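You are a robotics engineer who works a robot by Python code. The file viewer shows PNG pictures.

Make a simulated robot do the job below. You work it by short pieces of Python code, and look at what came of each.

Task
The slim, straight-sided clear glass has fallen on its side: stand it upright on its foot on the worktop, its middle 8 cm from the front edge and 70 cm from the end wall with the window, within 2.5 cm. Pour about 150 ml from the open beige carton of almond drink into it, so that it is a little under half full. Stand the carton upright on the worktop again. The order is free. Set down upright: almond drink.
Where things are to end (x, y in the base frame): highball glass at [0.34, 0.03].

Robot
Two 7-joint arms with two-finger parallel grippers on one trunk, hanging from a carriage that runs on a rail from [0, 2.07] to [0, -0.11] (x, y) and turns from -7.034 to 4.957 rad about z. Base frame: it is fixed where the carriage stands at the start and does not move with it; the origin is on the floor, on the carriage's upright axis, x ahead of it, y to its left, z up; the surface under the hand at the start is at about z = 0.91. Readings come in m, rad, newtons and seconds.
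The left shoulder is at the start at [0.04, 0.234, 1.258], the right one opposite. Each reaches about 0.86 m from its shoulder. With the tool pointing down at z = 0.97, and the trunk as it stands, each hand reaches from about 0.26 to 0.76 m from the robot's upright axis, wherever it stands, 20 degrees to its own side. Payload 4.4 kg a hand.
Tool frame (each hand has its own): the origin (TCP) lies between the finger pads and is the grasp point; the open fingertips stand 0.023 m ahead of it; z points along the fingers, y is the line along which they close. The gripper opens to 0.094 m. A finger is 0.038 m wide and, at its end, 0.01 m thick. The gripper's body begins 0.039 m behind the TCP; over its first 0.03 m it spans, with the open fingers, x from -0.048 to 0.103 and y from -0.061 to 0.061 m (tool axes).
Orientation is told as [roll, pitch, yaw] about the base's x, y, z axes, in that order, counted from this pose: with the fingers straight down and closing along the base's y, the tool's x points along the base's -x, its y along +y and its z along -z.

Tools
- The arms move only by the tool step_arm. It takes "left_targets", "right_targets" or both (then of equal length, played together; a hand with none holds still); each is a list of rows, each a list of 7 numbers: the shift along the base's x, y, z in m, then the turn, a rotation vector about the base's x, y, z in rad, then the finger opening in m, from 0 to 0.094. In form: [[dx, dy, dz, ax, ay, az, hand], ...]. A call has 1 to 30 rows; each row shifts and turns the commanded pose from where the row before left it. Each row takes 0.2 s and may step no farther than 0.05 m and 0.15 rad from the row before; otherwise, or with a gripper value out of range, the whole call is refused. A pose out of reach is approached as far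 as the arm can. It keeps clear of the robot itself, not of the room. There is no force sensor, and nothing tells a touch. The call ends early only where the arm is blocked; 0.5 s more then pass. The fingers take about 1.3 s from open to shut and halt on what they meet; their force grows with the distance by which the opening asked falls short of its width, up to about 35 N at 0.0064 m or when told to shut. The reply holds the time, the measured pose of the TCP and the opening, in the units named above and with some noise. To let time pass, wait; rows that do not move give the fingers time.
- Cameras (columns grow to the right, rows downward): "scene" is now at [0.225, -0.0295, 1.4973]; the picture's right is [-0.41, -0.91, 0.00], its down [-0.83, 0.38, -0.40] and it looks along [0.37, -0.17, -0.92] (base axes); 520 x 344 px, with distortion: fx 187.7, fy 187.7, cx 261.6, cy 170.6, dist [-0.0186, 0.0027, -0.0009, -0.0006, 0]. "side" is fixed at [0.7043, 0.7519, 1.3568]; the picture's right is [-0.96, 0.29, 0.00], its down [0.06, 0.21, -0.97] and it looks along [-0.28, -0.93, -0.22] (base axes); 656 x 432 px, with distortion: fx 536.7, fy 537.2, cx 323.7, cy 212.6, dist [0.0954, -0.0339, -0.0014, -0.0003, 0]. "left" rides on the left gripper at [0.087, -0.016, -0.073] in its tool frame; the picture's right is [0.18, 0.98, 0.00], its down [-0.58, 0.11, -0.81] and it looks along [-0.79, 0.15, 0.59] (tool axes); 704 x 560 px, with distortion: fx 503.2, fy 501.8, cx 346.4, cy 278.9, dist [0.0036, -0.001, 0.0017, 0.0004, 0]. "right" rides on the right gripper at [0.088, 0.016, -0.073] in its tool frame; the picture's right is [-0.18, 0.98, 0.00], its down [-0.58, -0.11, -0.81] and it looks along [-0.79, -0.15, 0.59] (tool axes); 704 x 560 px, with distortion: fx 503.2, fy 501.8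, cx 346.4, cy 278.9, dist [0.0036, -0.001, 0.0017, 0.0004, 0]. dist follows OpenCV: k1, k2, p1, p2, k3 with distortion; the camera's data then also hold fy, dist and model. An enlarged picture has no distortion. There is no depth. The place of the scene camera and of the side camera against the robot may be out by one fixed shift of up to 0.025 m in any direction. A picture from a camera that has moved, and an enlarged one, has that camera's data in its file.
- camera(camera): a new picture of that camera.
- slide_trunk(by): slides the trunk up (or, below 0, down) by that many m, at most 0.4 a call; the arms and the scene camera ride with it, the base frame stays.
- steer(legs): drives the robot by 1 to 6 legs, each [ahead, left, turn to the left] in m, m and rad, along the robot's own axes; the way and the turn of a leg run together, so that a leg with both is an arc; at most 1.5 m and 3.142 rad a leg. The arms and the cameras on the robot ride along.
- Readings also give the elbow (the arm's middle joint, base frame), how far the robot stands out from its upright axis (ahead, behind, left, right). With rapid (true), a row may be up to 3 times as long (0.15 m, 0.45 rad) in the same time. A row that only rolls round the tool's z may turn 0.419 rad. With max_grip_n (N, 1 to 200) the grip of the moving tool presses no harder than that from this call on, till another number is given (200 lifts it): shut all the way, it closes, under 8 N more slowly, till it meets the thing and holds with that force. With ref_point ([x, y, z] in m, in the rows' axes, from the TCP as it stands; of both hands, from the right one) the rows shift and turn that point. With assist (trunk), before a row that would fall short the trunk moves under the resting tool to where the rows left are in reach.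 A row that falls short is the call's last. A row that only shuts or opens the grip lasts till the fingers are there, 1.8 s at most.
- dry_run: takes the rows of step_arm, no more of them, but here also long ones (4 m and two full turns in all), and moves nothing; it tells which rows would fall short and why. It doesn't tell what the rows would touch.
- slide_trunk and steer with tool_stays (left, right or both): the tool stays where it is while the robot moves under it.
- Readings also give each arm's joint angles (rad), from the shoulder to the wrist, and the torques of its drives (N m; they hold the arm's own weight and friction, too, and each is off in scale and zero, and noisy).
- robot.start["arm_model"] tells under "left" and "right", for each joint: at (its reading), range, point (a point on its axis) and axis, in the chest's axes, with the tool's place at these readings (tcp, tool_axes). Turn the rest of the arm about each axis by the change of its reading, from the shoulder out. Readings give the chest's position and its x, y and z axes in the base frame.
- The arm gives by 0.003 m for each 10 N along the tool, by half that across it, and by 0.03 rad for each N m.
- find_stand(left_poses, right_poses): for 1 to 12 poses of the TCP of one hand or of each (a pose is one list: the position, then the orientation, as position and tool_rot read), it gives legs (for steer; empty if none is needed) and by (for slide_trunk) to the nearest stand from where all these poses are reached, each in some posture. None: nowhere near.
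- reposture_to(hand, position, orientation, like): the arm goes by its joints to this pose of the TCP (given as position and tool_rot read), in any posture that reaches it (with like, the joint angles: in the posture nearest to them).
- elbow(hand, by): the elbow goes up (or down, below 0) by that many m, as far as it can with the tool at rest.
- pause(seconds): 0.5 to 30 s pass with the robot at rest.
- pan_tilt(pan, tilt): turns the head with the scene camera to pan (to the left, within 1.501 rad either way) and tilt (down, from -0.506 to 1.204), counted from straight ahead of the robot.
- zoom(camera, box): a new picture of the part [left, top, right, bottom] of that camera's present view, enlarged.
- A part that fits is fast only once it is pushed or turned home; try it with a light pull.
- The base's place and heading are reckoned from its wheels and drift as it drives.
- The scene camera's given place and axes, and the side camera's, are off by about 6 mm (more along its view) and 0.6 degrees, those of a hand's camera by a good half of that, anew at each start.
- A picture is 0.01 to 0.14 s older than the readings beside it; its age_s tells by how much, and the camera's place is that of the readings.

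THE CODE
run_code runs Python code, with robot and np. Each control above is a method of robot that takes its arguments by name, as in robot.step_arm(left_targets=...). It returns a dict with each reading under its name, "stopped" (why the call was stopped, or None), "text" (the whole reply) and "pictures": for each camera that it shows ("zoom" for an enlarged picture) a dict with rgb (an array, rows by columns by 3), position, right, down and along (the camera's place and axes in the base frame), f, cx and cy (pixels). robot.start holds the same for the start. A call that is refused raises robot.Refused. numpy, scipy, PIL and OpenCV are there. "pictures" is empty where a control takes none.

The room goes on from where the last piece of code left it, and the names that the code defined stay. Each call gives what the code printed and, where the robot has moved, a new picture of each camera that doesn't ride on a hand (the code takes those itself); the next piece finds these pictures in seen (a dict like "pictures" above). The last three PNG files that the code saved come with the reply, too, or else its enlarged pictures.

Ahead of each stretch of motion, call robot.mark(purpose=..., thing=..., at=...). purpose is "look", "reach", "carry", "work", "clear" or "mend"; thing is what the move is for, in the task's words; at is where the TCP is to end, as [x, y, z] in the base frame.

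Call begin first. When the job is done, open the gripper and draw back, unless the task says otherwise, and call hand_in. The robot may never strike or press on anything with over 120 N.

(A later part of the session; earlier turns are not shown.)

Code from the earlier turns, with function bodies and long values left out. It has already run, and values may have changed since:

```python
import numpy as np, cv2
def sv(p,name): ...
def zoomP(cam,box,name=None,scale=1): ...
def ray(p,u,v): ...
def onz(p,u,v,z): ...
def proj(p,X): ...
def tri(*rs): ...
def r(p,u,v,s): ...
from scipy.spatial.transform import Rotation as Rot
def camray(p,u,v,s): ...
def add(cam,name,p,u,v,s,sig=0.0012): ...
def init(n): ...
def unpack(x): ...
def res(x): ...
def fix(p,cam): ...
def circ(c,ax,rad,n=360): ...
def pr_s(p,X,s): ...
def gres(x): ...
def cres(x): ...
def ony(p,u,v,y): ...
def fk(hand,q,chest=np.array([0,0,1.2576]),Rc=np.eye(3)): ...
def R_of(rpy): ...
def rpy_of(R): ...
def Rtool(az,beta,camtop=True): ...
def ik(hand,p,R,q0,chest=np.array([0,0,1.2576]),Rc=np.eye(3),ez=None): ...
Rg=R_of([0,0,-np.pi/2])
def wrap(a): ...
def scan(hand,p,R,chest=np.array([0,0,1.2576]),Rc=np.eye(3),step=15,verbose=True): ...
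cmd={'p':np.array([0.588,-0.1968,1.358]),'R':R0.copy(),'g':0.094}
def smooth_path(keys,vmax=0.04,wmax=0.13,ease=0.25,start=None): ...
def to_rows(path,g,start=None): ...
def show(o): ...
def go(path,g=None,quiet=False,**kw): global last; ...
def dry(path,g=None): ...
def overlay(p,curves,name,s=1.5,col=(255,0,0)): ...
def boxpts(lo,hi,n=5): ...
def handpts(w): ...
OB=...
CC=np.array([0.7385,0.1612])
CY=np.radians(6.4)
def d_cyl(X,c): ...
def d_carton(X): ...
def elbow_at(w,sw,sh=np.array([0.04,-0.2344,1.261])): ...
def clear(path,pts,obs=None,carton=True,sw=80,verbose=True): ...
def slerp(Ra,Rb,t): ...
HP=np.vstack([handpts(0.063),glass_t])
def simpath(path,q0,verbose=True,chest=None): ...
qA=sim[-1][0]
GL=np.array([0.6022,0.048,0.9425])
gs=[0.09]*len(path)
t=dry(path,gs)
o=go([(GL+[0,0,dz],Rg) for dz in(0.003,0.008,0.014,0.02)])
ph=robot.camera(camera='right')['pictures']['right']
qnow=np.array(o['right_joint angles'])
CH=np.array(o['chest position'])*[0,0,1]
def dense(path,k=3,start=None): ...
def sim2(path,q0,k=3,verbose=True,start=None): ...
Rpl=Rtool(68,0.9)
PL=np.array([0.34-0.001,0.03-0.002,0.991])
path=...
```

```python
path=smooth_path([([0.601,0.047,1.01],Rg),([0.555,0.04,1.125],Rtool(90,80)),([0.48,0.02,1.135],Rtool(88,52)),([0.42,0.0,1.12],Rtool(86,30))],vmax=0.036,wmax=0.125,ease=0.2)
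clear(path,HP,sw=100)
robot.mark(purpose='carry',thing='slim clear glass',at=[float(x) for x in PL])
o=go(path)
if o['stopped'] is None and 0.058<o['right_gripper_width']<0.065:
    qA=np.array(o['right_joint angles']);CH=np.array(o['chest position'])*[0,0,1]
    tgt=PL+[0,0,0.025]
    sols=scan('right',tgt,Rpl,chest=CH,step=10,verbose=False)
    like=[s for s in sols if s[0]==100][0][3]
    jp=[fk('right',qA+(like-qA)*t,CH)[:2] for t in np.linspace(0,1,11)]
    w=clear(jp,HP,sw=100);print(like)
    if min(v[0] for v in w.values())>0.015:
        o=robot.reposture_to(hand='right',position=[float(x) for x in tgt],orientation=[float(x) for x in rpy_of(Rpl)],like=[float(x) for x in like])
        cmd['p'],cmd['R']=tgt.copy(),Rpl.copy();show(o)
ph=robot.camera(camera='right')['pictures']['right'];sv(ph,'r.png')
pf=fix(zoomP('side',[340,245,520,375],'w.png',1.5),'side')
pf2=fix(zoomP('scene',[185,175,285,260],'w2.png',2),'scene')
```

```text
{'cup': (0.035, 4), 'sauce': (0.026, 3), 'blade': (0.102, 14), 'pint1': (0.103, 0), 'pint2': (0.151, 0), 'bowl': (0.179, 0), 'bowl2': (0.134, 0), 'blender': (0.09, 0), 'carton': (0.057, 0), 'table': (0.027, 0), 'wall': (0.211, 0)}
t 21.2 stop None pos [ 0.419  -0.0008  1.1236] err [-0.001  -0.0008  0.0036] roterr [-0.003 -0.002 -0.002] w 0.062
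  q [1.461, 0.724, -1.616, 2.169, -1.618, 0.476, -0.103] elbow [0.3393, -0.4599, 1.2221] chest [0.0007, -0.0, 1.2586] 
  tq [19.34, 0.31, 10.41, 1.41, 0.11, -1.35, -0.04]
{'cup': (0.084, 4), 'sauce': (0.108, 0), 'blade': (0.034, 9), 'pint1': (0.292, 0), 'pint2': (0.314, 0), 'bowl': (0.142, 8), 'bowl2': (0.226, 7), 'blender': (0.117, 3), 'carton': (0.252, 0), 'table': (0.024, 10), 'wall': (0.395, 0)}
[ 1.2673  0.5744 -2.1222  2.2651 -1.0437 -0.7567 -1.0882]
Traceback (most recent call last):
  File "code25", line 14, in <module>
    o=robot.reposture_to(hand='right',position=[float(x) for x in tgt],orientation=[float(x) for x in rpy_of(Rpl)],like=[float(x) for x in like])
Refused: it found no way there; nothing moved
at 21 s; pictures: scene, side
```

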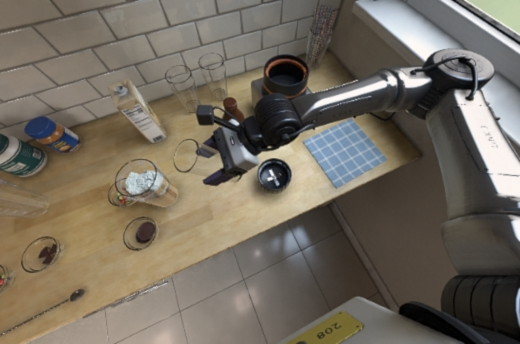

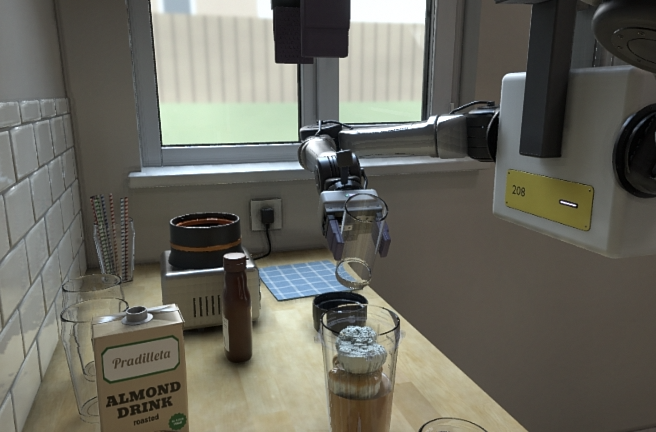

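```python
done=False
for dz,sw_ in((0.06,100),(0.06,80),(0.09,90),(0.12,90)):
    tgt=PL+[0.003,0,dz]
    sols=scan('right',tgt,Rpl,chest=CH,step=10,verbose=False)
    like=[s for s in sols if s[0]==sw_][0][3]
    jp=[fk('right',qA+(like-qA)*t,CH)[:2] for t in np.linspace(0,1,11)]
    w=clear(jp,HP,sw=100);print(dz,like)
    if min(v[0] for v in w.values())>0.02:
        try:
            o=robot.reposture_to(hand='right',position=[float(x) for x in tgt],orientation=[float(x) for x in rpy_of(Rpl)],like=[float(x) for x in like])
            cmd['p'],cmd['R']=tgt.copy(),Rpl.copy();show(o);done=True;break
        except robot.Refused as e: print('refused',e)
print(rpy_of(Rpl))
ph=robot.camera(camera='right')['pictures']['right'];sv(ph,'r.png')
```

```text
{'cup': (0.089, 4), 'sauce': (0.108, 0), 'blade': (0.058, 10), 'pint1': (0.292, 0), 'pint2': (0.314, 0), 'bowl': (0.147, 8), 'bowl2': (0.231, 8), 'blender': (0.123, 3), 'carton': (0.252, 0), 'table': (0.059, 10), 'wall': (0.395, 0)}
0.06 [ 1.3337  0.5904 -2.0884  2.3325 -0.9294 -0.7489 -1.1402]
refused it found no way there; nothing moved
{'cup': (0.094, 5), 'sauce': (0.108, 0), 'blade': (0.058, 10), 'pint1': (0.292, 0), 'pint2': (0.314, 0), 'bowl': (0.15, 9), 'bowl2': (0.231, 8), 'blender': (0.122, 3), 'carton': (0.252, 0), 'table': (0.059, 10), 'wall': (0.395, 0)}
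0.06 [ 0.9797  0.686  -1.6953  2.3325 -0.6985 -0.5001 -1.5359]
refused it found no way there; nothing moved
{'cup': (0.096, 4), 'sauce': (0.108, 0), 'blade': (0.084, 10), 'pint1': (0.292, 0), 'pint2': (0.314, 0), 'bowl': (0.158, 9), 'bowl2': (0.238, 8), 'blender': (0.126, 0), 'carton': (0.252, 0), 'table': (0.089, 10), 'wall': (0.395, 0)}
0.09 [ 1.2185  0.6588 -1.8684  2.3892 -0.7181 -0.6316 -1.376 ]
t 24.6 stop None pos [0.3419 0.0281 1.0815] err [-0.0001  0.0001  0.0005] roterr [ 0.    -0.002  0.004] w 0.0619
  q [1.201, 0.665, -1.845, 2.389, -0.7, -0.613, -1.401] elbow [0.3285, -0.4459, 1.1355] chest [0.0001, 0.0003, 1.2571] 
  tq [16.06, 1.35, 7.91, 4.86, -0.79, -0.5, -0.05]
[ 0.      1.5551 -1.9548]
at 25 s; pictures: scene, side, r.png
```

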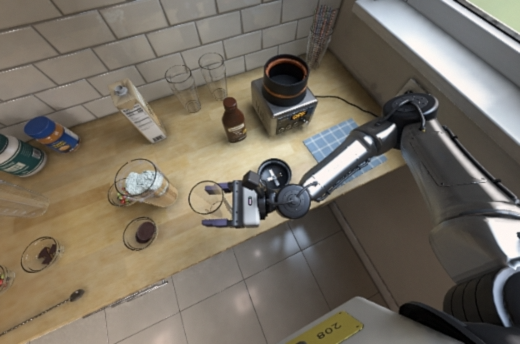

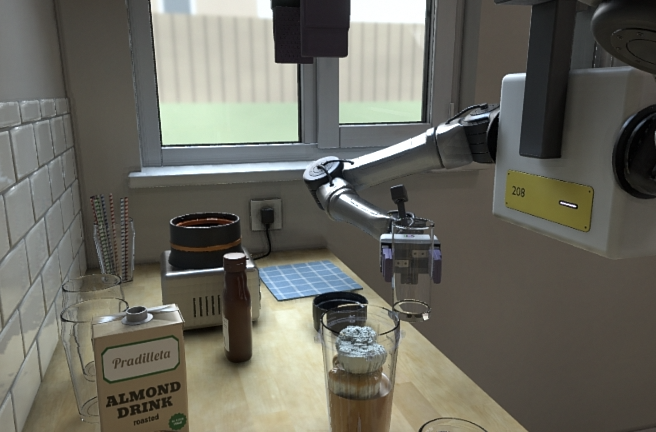

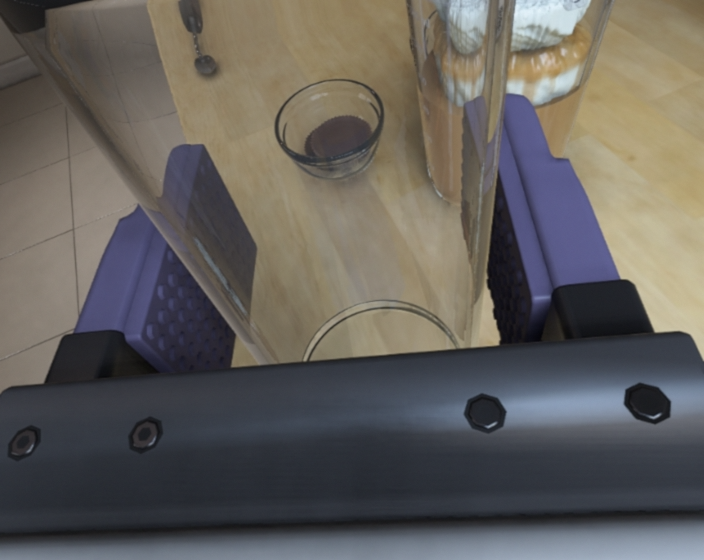

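```python
pm=np.array(o['right_position']);Rm=R_of(o['right_tool_rot'])
pf=fix(zoomP('side',[355,205,475,330]),'side');pf2=fix(zoomP('scene',[180,170,260,235]),'scene')
def gl_curves(pm,Rm,off=0.002):
    ax=Rm@np.array([1,0,-0.016])
    return [circ(pm+Rm@np.array([x,0,off-0.016*x]),ax,rr,80) for x,rr in((-0.0805,0.0298),(0.069,0.0322))]
overlay(pf,gl_curves(pm,Rm),'w.png',2);overlay(pf2,gl_curves(pm,Rm),'w2.png',2)
qn=np.array(o['right_joint angles'])
path=smooth_path([(PL,Rpl)],vmax=0.02)
_=sim2(path,qn)
```

```text
[0.342 0.028 1.072] [ 1.17  0.66 -1.84  2.37 -0.73 -0.61 -1.39] 0.0 0.0 [ 0.33 -0.44  1.13]
[0.341 0.028 1.054] [ 1.12  0.67 -1.84  2.34 -0.8  -0.59 -1.38] 0.0 0.0 [ 0.32 -0.44  1.11]
[0.34  0.028 1.036] [ 1.07  0.67 -1.84  2.31 -0.86 -0.57 -1.35] 0.0 0.0 [ 0.31 -0.44  1.1 ]
[0.34  0.028 1.018] [ 1.02  0.66 -1.83  2.27 -0.93 -0.54 -1.32] 0.0 0.0 [ 0.3  -0.44  1.09]
[0.339 0.028 1.   ] [ 0.97  0.66 -1.82  2.23 -1.01 -0.52 -1.28] 0.0 0.0 [ 0.29 -0.44  1.07]
[0.339 0.028 0.991] [ 0.94  0.66 -1.81  2.21 -1.05 -0.51 -1.26] 0.0 0.0 [ 0.29 -0.44  1.07]
at 25 s; pictures: w.png, w2.png
```

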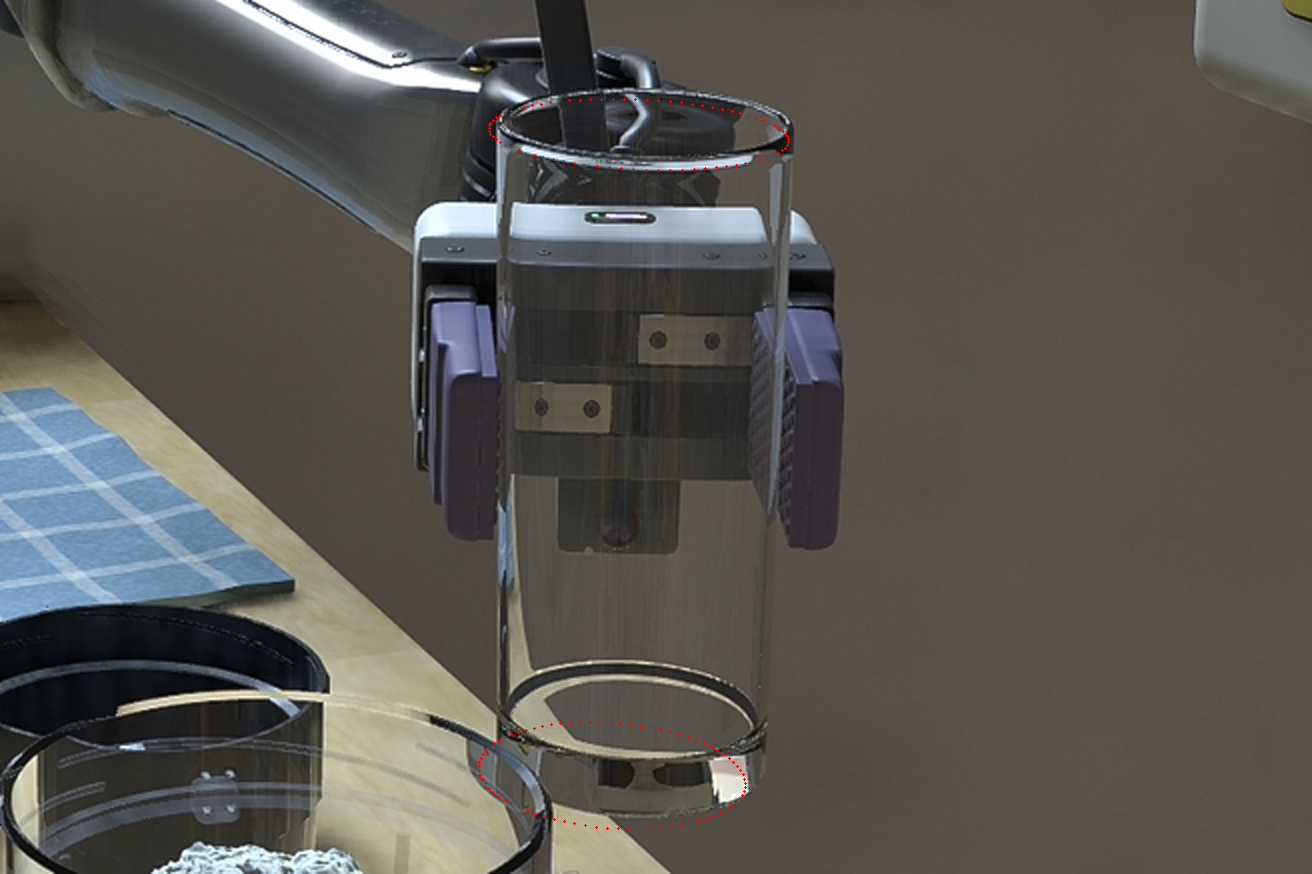

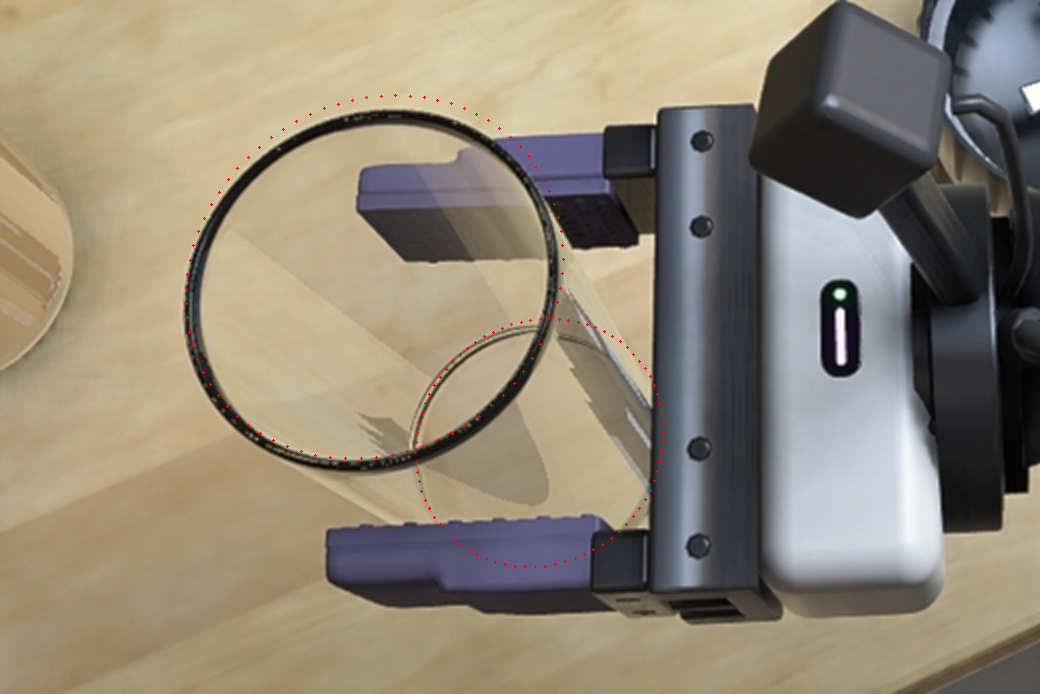

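```python
Rpl2=Rpl@Rot.from_euler('z',-0.021).as_matrix()
PL=np.array([0.34,0.03,0.9095])-Rpl2@np.array([-0.0795,-0.0021,0.003]);print(PL)
robot.mark(purpose='carry',thing='slim clear glass',at=[float(x) for x in PL])
path=smooth_path([(PL+[0,0,0.006],Rpl2)],vmax=0.02)+[(PL+[0,0,0.003],Rpl2),(PL+[0,0,0.001],Rpl2),(PL,Rpl2)]
o=go(path)
ph=robot.camera(camera='right')['pictures']['right'];sv(ph,'r.png')
pf=fix(zoomP('side',[350,265,480,385]),'side')
overlay(pf,[circ([0.34,0.03,0.91],[0,0,1],0.0298,60),circ([0.34,0.03,1.0595],[0,0,1],0.0322,60)],'w.png',2)
```

```text
[0.3397 0.0282 0.9891]
t 26.6 stop None pos [0.3401 0.0285 0.9893] err [0.0004 0.0003 0.0002] roterr [-0.    -0.    -0.002] w 0.0619
  q [0.93, 0.661, -1.796, 2.206, -1.037, -0.503, -1.297] elbow [0.2873, -0.4409, 1.0671] chest [0.0001, 0.0003, 1.2571] 
  tq [14.09, 0.87, 7.21, 6.11, -0.52, -0.35, -0.02]
at 27 s; pictures: scene, side, r.png, w.png
```

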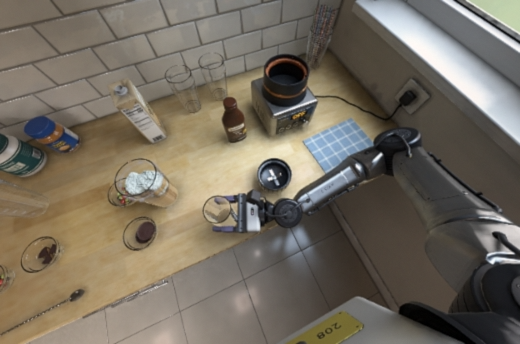

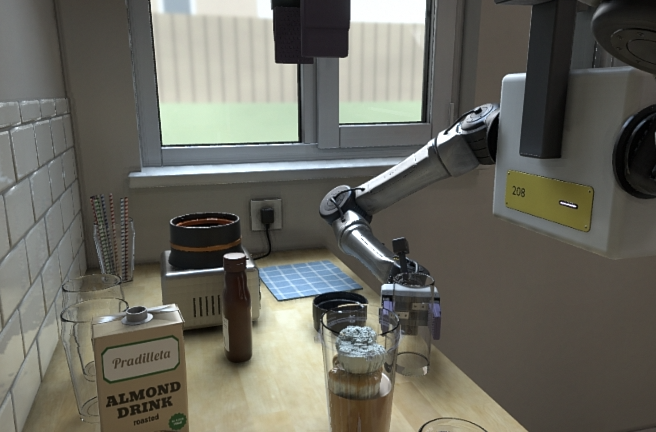

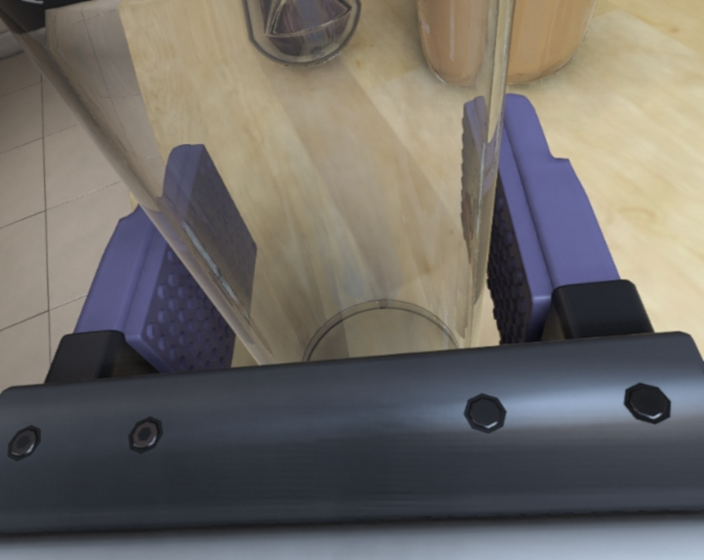

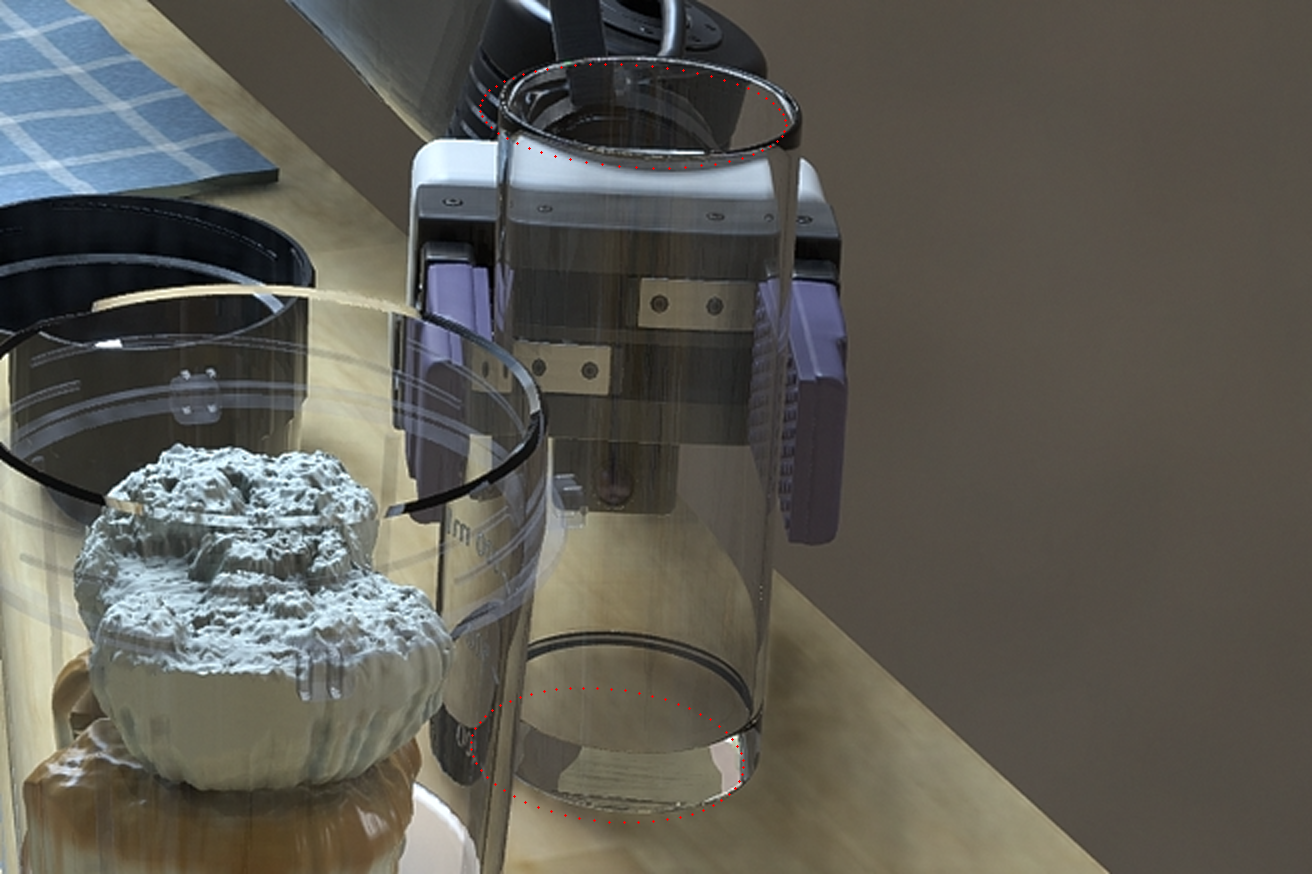

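```python
qn=np.array(o['right_joint angles']);CH=np.array(o['chest position'])*[0,0,1]
OB['glass']=(0.34,0.03,0.033,1.061)
BETA=28
Rc0=Rtool(6.4,BETA)
fw=np.array([np.cos(CY),np.sin(CY),0])
CG=np.r_[CC,1.04]+fw*(-0.044+0.015);print(CG)
PRE=CG-fw*0.055+[0,0,0.045]
st={'p':PL-[0,0,0.0015],'R':Rpl2}
zb=Rpl2[:,2]*[1,1,0]
keys=[(PL-zb*0.04+[0,0,0.02],Rpl2),(PL-zb*0.066+[0.008,0,0.06],Rtool(66,4)),([0.39,-0.035,1.135],Rtool(55,14)),([0.53,0.06,1.155],Rtool(27,25)),(PRE,Rc0)]
path=smooth_path(keys,vmax=0.038,wmax=0.125,ease=0.15,start=st)
print(len(path));clear(path,handpts(0.094),sw=85)
_=sim2(path+[(CG,Rc0)],qn,start=st)
clear([(PRE+(CG-PRE)*t,Rc0) for t in np.linspace(0,1,6)],handpts(0.094),sw=85)
print([round(d_cyl(handpts(0.094)@R.T+p,np.array(OB['glass'])).min(),3) for p,R in path])
```

```text
[0.7097 0.158  1.04  ]
17
{'cup': (0.016, 15), 'sauce': (0.081, 9), 'blade': (0.022, 1), 'pint1': (0.101, 16), 'pint2': (0.197, 16), 'bowl': (0.178, 0), 'bowl2': (0.144, 16), 'blender': (0.091, 13), 'glass': (0.014, 0), 'carton': (0.02, 16), 'table': (0.032, 0), 'wall': (0.174, 16)}
[0.334 0.016 0.992] [ 0.92  0.7  -1.8   2.24 -1.06 -0.49 -1.29] 0.0 0.0 [ 0.28 -0.45  1.07]
[ 0.326 -0.003  1.004] [ 0.93  0.77 -1.8   2.3  -1.06 -0.48 -1.29] 0.0 0.0 [ 0.27 -0.47  1.08]
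[ 0.323 -0.027  1.031] [ 1.02  0.85 -1.83  2.4  -0.95 -0.5  -1.34] 0.0 0.0 [ 0.27 -0.49  1.11]
[ 0.326 -0.034  1.064] [ 1.18  0.86 -1.9   2.49 -0.71 -0.59 -1.44] 0.0 0.0 [ 0.28 -0.5   1.15]
[ 0.346 -0.035  1.098] [ 0.28  0.61 -0.71  2.51  0.64 -0.74 -3.  ] 0.0055 0.017 [ 0.15 -0.43  0.96]
[ 0.374 -0.035  1.127] [ 0.34  0.46 -0.59  2.51  0.67 -1.02 -3.  ] 0.0034 0.009 [ 0.18 -0.38  0.94]
[ 0.401 -0.033  1.138] [ 0.4   0.37 -0.56  2.49  0.61 -1.18 -2.96] 0.0 0.0 [ 0.2  -0.35  0.94]
[ 0.43  -0.02   1.145] [ 0.48  0.28 -0.58  2.42  0.49 -1.29 -2.9 ] 0.0 0.0 [ 0.23 -0.32  0.95]
[0.461 0.003 1.15 ] [ 0.55  0.18 -0.63  2.32  0.35 -1.39 -2.84] 0.0 0.0 [ 0.26 -0.28  0.95]
[0.492 0.029 1.153] [ 0.62  0.08 -0.68  2.2   0.21 -1.45 -2.79] 0.0 0.0 [ 0.28 -0.24  0.97]
[0.522 0.054 1.155] [ 0.67 -0.01 -0.7   2.06  0.09 -1.47 -2.74] 0.0 0.0 [ 0.29 -0.21  0.98]
[0.55  0.074 1.153] [ 0.72 -0.07 -0.72  1.93 -0.   -1.46 -2.69] 0.0 0.0 [ 0.3  -0.19  0.99]
[0.577 0.094 1.144] [ 0.75 -0.13 -0.73  1.78 -0.09 -1.43 -2.63] 0.0 0.0 [ 0.31 -0.16  1.  ]
[0.604 0.113 1.128] [ 0.78 -0.19 -0.74  1.62 -0.17 -1.38 -2.57] 0.0 0.0 [ 0.31 -0.14  1.01]
[0.629 0.132 1.109] [ 0.81 -0.25 -0.75  1.44 -0.25 -1.31 -2.48] 0.0 0.0 [ 0.31 -0.12  1.03]
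[0.646 0.145 1.094] [ 0.83 -0.29 -0.75  1.31 -0.3  -1.25 -2.42] 0.0 0.0 [ 0.32 -0.11  1.04]
[0.655 0.152 1.085] [ 0.85 -0.31 -0.75  1.23 -0.33 -1.22 -2.38] 0.0 0.0 [ 0.32 -0.1   1.04]
[0.71  0.158 1.04 ] [ 0.95 -0.36 -0.73  0.85 -0.34 -0.96 -2.28] 0.0 0.0 [ 0.33 -0.08  1.08]
{'cup': (-0.001, 5), 'sauce': (0.091, 5), 'blade': (0.147, 5), 'pint1': (0.064, 5), 'pint2': (0.177, 5), 'bowl': (0.176, 5), 'bowl2': (0.132, 5), 'blender': (0.108, 0), 'glass': (0.083, 5), 'carton': (0.005, 5), 'table': (0.102, 5), 'wall': (0.119, 5)}
[np.float64(0.014), np.float64(0.015), np.float64(0.02), np.float64(0.019), np.float64(0.016), np.float64(0.042), np.float64(0.053), np.float64(0.063), np.float64(0.075), np.float64(0.086), np.float64(0.099), np.float64(0.116), np.float64(0.133), np.float64(0.143), np.float64(0.157), np.float64(0.17), np.float64(0.178)]
at 27 s; pictures: none, as the robot has not moved
```

```python
BETA=30
Rc0=Rtool(6.4,BETA)
CG=np.r_[CC,1.048]+fw*(-0.044+0.014);print(CG)
PRE=CG-fw*0.05+[0,0,0.045]
OB['cup']=(0.484,0.1795,0.05,1.078);OB['lugs']=(0.484,0.1795,0.058,1.06)
keys=[(PL-zb*0.038+[0,0,0.022],Rpl2),(PL-zb*0.068+[0.016,-0.005,0.058],Rtool(71,3)),([0.42,-0.035,1.105],Rtool(64,12)),([0.54,0.06,1.15],Rtool(32,25)),(PRE,Rc0)]
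path=smooth_path(keys,vmax=0.038,wmax=0.125,ease=0.15,start=st)
print(len(path));clear(path,handpts(0.094),sw=85)
_=sim2(path+[(CG,Rc0)],qn,start=st)
clear([(PRE+(CG-PRE)*t,Rc0) for t in np.linspace(0,1,6)],handpts(0.094),sw=85)
print([float(round(d_cyl(handpts(0.094)@R.T+p,np.array(OB['glass'])).min(),3)) for p,R in path])
```

```text
[0.7087 0.1579 1.048 ]
17
{'cup': (0.03, 15), 'sauce': (0.064, 8), 'blade': (0.024, 0), 'pint1': (0.1, 16), 'pint2': (0.196, 16), 'bowl': (0.177, 0), 'bowl2': (0.152, 16), 'blender': (0.091, 13), 'glass': (0.001, 4), 'lugs': (0.037, 16), 'carton': (0.018, 16), 'table': (0.034, 0), 'wall': (0.17, 16)}
[0.333 0.017 0.993] [ 0.93  0.7  -1.8   2.24 -1.05 -0.5  -1.3 ] 0.0 0.0 [ 0.28 -0.45  1.07]
[ 0.326 -0.002  1.007] [ 0.94  0.76 -1.81  2.3  -1.05 -0.49 -1.3 ] 0.0 0.0 [ 0.27 -0.47  1.08]
[ 0.327 -0.031  1.032] [ 1.    0.87 -1.79  2.37 -1.03 -0.4  -1.25] 0.0 0.0 [ 0.26 -0.5   1.11]
[ 0.336 -0.04   1.057] [ 1.13  0.91 -1.83  2.42 -0.89 -0.38 -1.27] 0.0 0.0 [ 0.27 -0.51  1.14]
[ 0.366 -0.039  1.079] [ 1.32  0.88 -1.89  2.4  -0.68 -0.41 -1.31] 0.0 0.0 [ 0.29 -0.5   1.18]
[ 0.403 -0.036  1.097] [ 1.49  0.84 -1.95  2.35 -0.5  -0.43 -1.33] 0.0 0.0 [ 0.31 -0.49  1.22]
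[ 0.433 -0.032  1.111] [ 1.61  0.78 -2.    2.31 -0.36 -0.46 -1.34] 0.0 0.0 [ 0.33 -0.48  1.26]
[ 0.457 -0.019  1.124] [ 1.72  0.69 -2.04  2.27 -0.2  -0.56 -1.34] 0.0 0.0 [ 0.34 -0.45  1.29]
[0.48  0.001 1.135] [ 1.8   0.58 -2.06  2.23 -0.02 -0.69 -1.33] 0.0 0.0 [ 0.36 -0.42  1.32]
[0.503 0.024 1.144] [ 1.86  0.45 -2.06  2.15  0.15 -0.81 -1.32] 0.0 0.0 [ 0.38 -0.37  1.34]
[0.526 0.048 1.149] [ 1.89  0.34 -2.05  2.06  0.3  -0.9  -1.31] 0.0 0.0 [ 0.39 -0.33  1.36]
[0.551 0.069 1.149] [ 1.89  0.24 -2.04  1.94  0.41 -0.95 -1.3 ] 0.0 0.0 [ 0.4  -0.3   1.36]
[0.577 0.089 1.143] [ 1.87  0.15 -2.03  1.8   0.5  -0.99 -1.3 ] 0.0 0.0 [ 0.4  -0.26  1.35]
[0.603 0.109 1.131] [ 1.83  0.05 -2.03  1.64  0.58 -1.02 -1.31] 0.0 0.0 [ 0.41 -0.23  1.34]
[0.63  0.13  1.115] [ 1.78 -0.05 -2.04  1.45  0.65 -1.04 -1.34] 0.0 0.0 [ 0.41 -0.19  1.32]
[0.649 0.145 1.101] [ 1.74 -0.12 -2.04  1.3   0.69 -1.04 -1.37] 0.0 0.0 [ 0.41 -0.16  1.3 ]
[0.659 0.152 1.093] [ 1.71 -0.17 -2.04  1.21  0.71 -1.03 -1.39] 0.0 0.0 [ 0.4  -0.14  1.29]
[0.709 0.158 1.048] [ 1.57 -0.26 -2.08  0.86  0.72 -0.86 -1.5 ] 0.0 0.0 [ 0.39 -0.11  1.24]
{'cup': (0.015, 5), 'sauce': (0.094, 5), 'blade': (0.155, 5), 'pint1': (0.065, 5), 'pint2': (0.177, 5), 'bowl': (0.186, 5), 'bowl2': (0.139, 5), 'blender': (0.112, 0), 'glass': (0.091, 5), 'lugs': (0.025, 5), 'carton': (0.005, 5), 'table': (0.11, 5), 'wall': (0.12, 5)}
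[0.013, 0.014, 0.021, 0.019, 0.001, 0.014, 0.032, 0.055, 0.077, 0.092, 0.101, 0.115, 0.134, 0.145, 0.162, 0.177, 0.187]
at 27 s; pictures: none, as the robot has not moved
```

```python
keys=[(PL-zb*0.04+[0,0,0.022],Rpl2),(PL-zb*0.078+[0.014,-0.007,0.064],Rtool(72,3)),([0.41,-0.045,1.115],Rtool(66,12)),([0.54,0.06,1.15],Rtool(32,25)),(PRE,Rc0)]
path=smooth_path(keys,vmax=0.038,wmax=0.125,ease=0.15,start=st)
w=clear(path,handpts(0.094),sw=100)
s=sim2(path,qn,start=st,verbose=False);print(max(x[0][3] for x in s),s[-1])
dg=[float(round(d_cyl(handpts(0.094)@R.T+p,np.array(OB['glass'])).min(),3)) for p,R in path];print(dg)
t=robot.dry_run(right_targets=to_rows([(st['p'],Rpl2)]+path,0.094))['text'];print(t)
if min(dg)>=0.012 and 'every row' in t:
    o=go([(st['p'],Rpl2)])
    robot.mark(purpose='clear',thing='slim clear glass',at=[float(x) for x in keys[1][0]])
    o=go([(st['p'],Rpl2)],g=0.094,max_grip_n=200)
    if o['right_gripper_width']>0.088:
        robot.mark(purpose='reach',thing='carton of almond drink',at=[float(x) for x in CG])
        o=go(path)
    ph=robot.camera(camera='right')['pictures']['right'];sv(ph,'r.png')
```

```text
{'cup': (0.03, 16), 'sauce': (0.067, 9), 'blade': (0.024, 1), 'pint1': (0.1, 17), 'pint2': (0.196, 17), 'bowl': (0.177, 0), 'bowl2': (0.152, 17), 'blender': (0.127, 7), 'glass': (0.013, 0), 'lugs': (0.037, 17), 'carton': (0.018, 17), 'table': (0.033, 0), 'wall': (0.17, 17)}
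2.4496811273498977 (array([ 1.7281, -0.1771, -2.0763,  1.2094,  0.7341, -1.017 , -1.3622]), np.float64(0.0), 0.0, array([ 0.4017, -0.1414,  1.2991]), array([0.5196, 0.1367, 1.174 ]))
[0.013, 0.013, 0.022, 0.036, 0.025, 0.017, 0.031, 0.045, 0.065, 0.083, 0.094, 0.103, 0.118, 0.135, 0.146, 0.163, 0.178, 0.187]
every row is in reach
t 27.0 stop None pos [0.3402 0.0284 0.9892] err [0.0005 0.0002 0.0016] roterr [ 0.001  0.001 -0.005] w 0.0619
  q [0.929, 0.661, -1.796, 2.204, -1.04, -0.501, -1.295] elbow [0.2855, -0.4389, 1.0647] chest [0.0003, 0.0003, 1.2571] 
  tq [11.94, 2.1, 6.33, 5.11, -0.39, -0.36, -0.11]
t 28.0 stop None pos [0.3391 0.029  0.9882] err [-0.0006  0.0008  0.0006] roterr [ 0.004  0.004 -0.002] w 0.0938
  q [0.922, 0.661, -1.792, 2.201, -1.049, -0.499, -1.29] elbow [0.2871, -0.4386, 1.0618] chest [0.0001, 0.0004, 1.257] 
  tq [13.69, 2.54, 6.35, 6.45, -0.44, -0.6, 0.03]
t 32.0 stop None pos [0.6585 0.151  1.0924] err [-0.0005 -0.0013 -0.0006] roterr [0.002 0.    0.003] w 0.0938
  q [1.733, -0.178, -2.082, 1.211, 0.737, -1.011, -1.356] elbow [0.4011, -0.1419, 1.3004] chest [0.0001, 0.0005, 1.2568] 
  tq [22.89, 2.84, 7.32, -3.36, -0.79, -0.42, 0.07]
at 32 s; pictures: scene, side, r.png
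```

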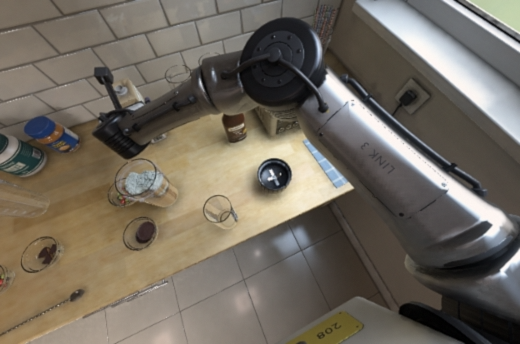

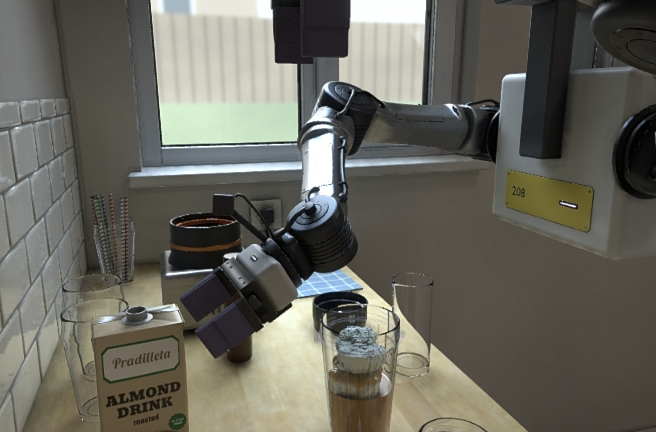

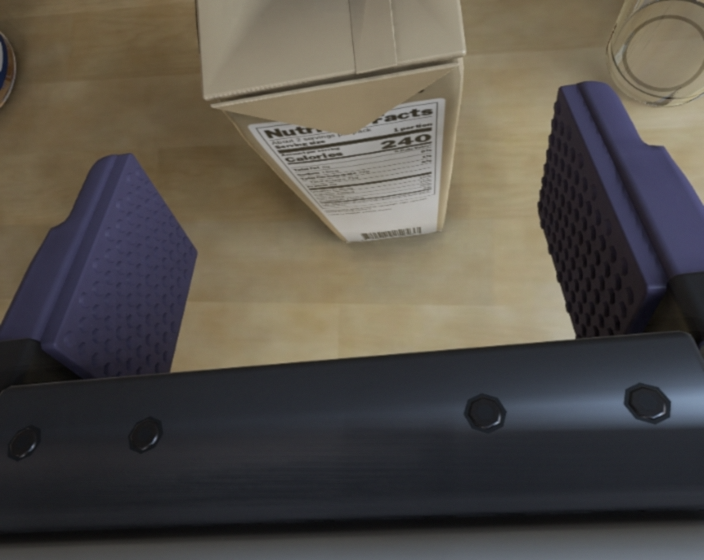

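```python
a=onz(ph,204,99,1.101);b=onz(ph,466,55,1.101);c=onz(ph,348,243,0.911);d_=onz(ph,441,233,0.911)
print(a,b,np.linalg.norm(a-b),np.degrees(np.arctan2(-(a-b)[0],(a-b)[1])),'\n',c,d_,np.linalg.norm(c-d_))
print('mid top',(a+b)/2,'mid bottom',(c+d_)/2,'model',np.r_[CC,1.101]-fw*0.044)
pf=fix(zoomP('side',[350,265,480,385]),'side');pf2=fix(zoomP('scene',[185,180,260,240]),'scene')
cv=[circ([0.34,0.03,0.911],[0,0,1],0.0298,60),circ([0.34,0.03,1.0605],[0,0,1],0.0322,60)]
overlay(pf,cv,'w.png',1.5);overlay(pf2,cv,'w2.png',2)
tq0=[o['right_joint torques']]
```

```text
[0.6945 0.1858 1.101 ] [0.7008 0.126  1.101 ] 0.06017194309535547 6.05446004245953 
 [0.6929 0.1823 0.911 ] [0.6983 0.1271 0.911 ] 0.05539836702673699
mid top [0.6976 0.1559 1.101 ] mid bottom [0.6956 0.1547 0.911 ] model [0.6948 0.1563 1.101 ]
at 32 s; pictures: w.png, w2.png
```

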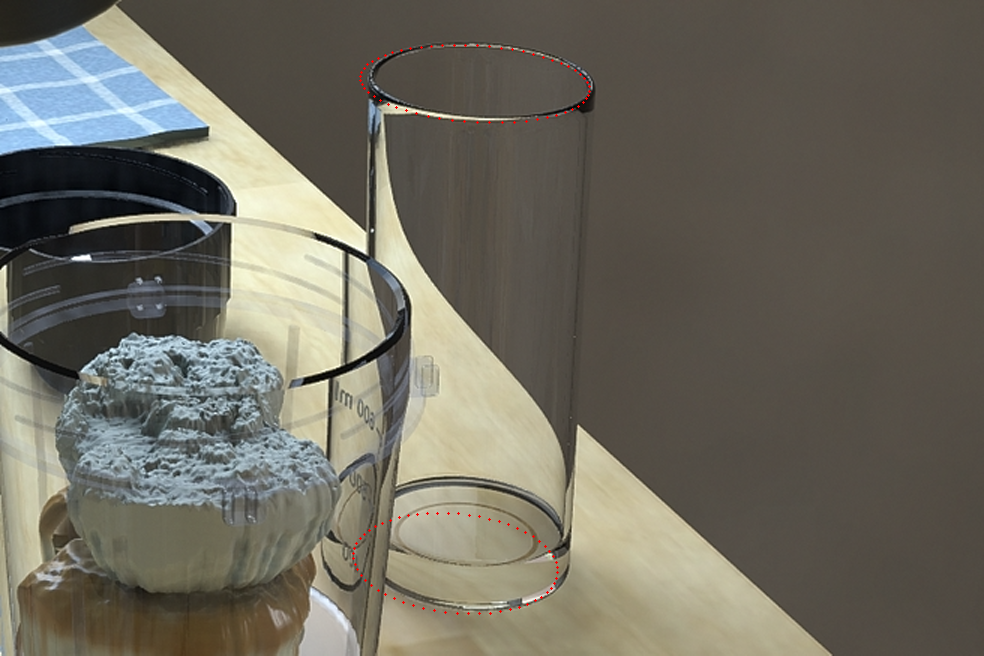

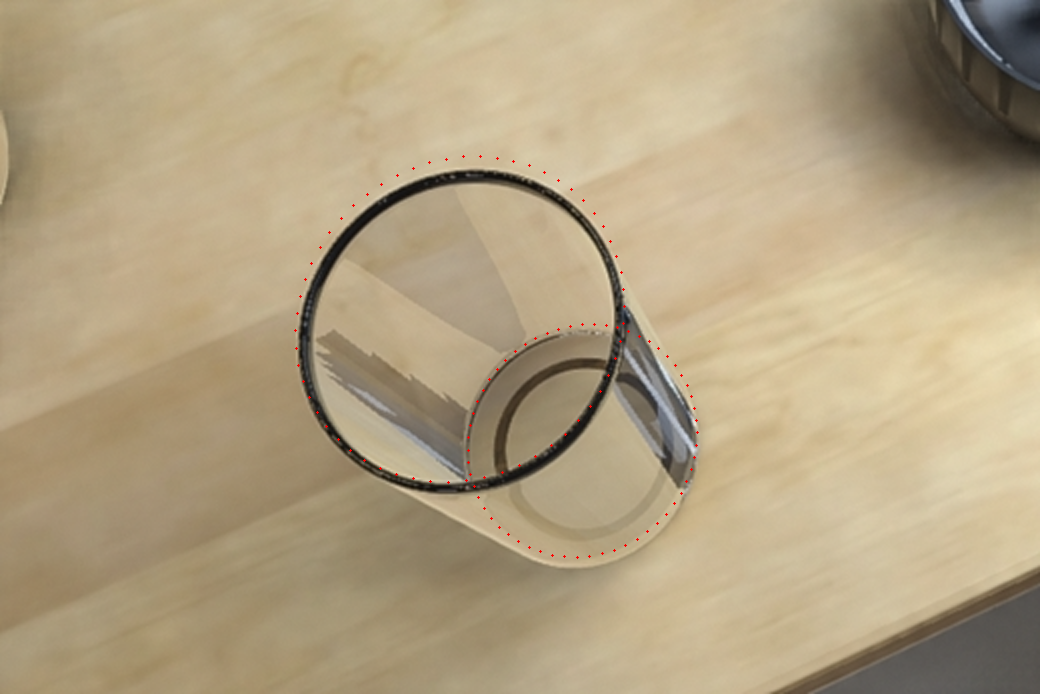

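```python
CC=CC+[0.0025,-0.0005]
CG=np.r_[CC,1.048]+fw*(-0.044+0.014);print(CG)
robot.mark(purpose='reach',thing='carton of almond drink',at=[float(x) for x in CG])
path=smooth_path([(CG,Rc0)],vmax=0.018)
gs=[0.094]*len(path);gs[-2:]=[0.076]*2
o=go(path,gs)
tq0.append(o['right_joint torques'])
o=go([(CG,Rc0)],g=0.0,max_grip_n=28)
o=robot.pause(seconds=0.5);show(o)
ph=robot.camera(camera='right')['pictures']['right'];sv(ph,'r.png');ph_c0=ph
pf=fix(zoomP('side',[70,220,410,432],'w.png',1.7),'side')
```

```text
[0.7112 0.1574 1.048 ]
t 33.6 stop None pos [0.7105 0.1577 1.0502] err [-0.0007  0.0003  0.0022] roterr [0.001 0.    0.003] w 0.076
  q [1.553, -0.258, -2.056, 0.855, 0.702, -0.855, -1.52] elbow [0.3976, -0.1126, 1.2385] chest [0.0003, 0.0002, 1.2584] 
  tq [24.38, 0.46, 6.58, -2.7, -0.79, -0.13, 0.07]
t 34.9 stop None pos [0.7105 0.1577 1.0501] err [-0.0007  0.0003  0.0021] roterr [ 0.001 -0.001  0.002] w 0.0595
  q [1.553, -0.258, -2.056, 0.855, 0.7, -0.855, -1.518] elbow [0.3976, -0.1126, 1.2385] chest [0.0003, 0.0003, 1.2584] 
  tq [24.77, -0.85, 6.39, -3.09, -0.68, -0.48, -0.01]
t 35.4 stop None pos [0.7105 0.1577 1.0501] err [-0.0007  0.0003  0.0021] roterr [ 0.001 -0.001  0.002] w 0.0594
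  q [1.553, -0.258, -2.056, 0.855, 0.7, -0.855, -1.518] elbow [0.3976, -0.1126, 1.2385] chest [0.0003, 0.0002, 1.2584] 
  tq [24.27, -0.24, 5.59, -3.79, -0.67, -0.37, -0.11]
at 35 s; pictures: scene, side, r.png, w.png
```

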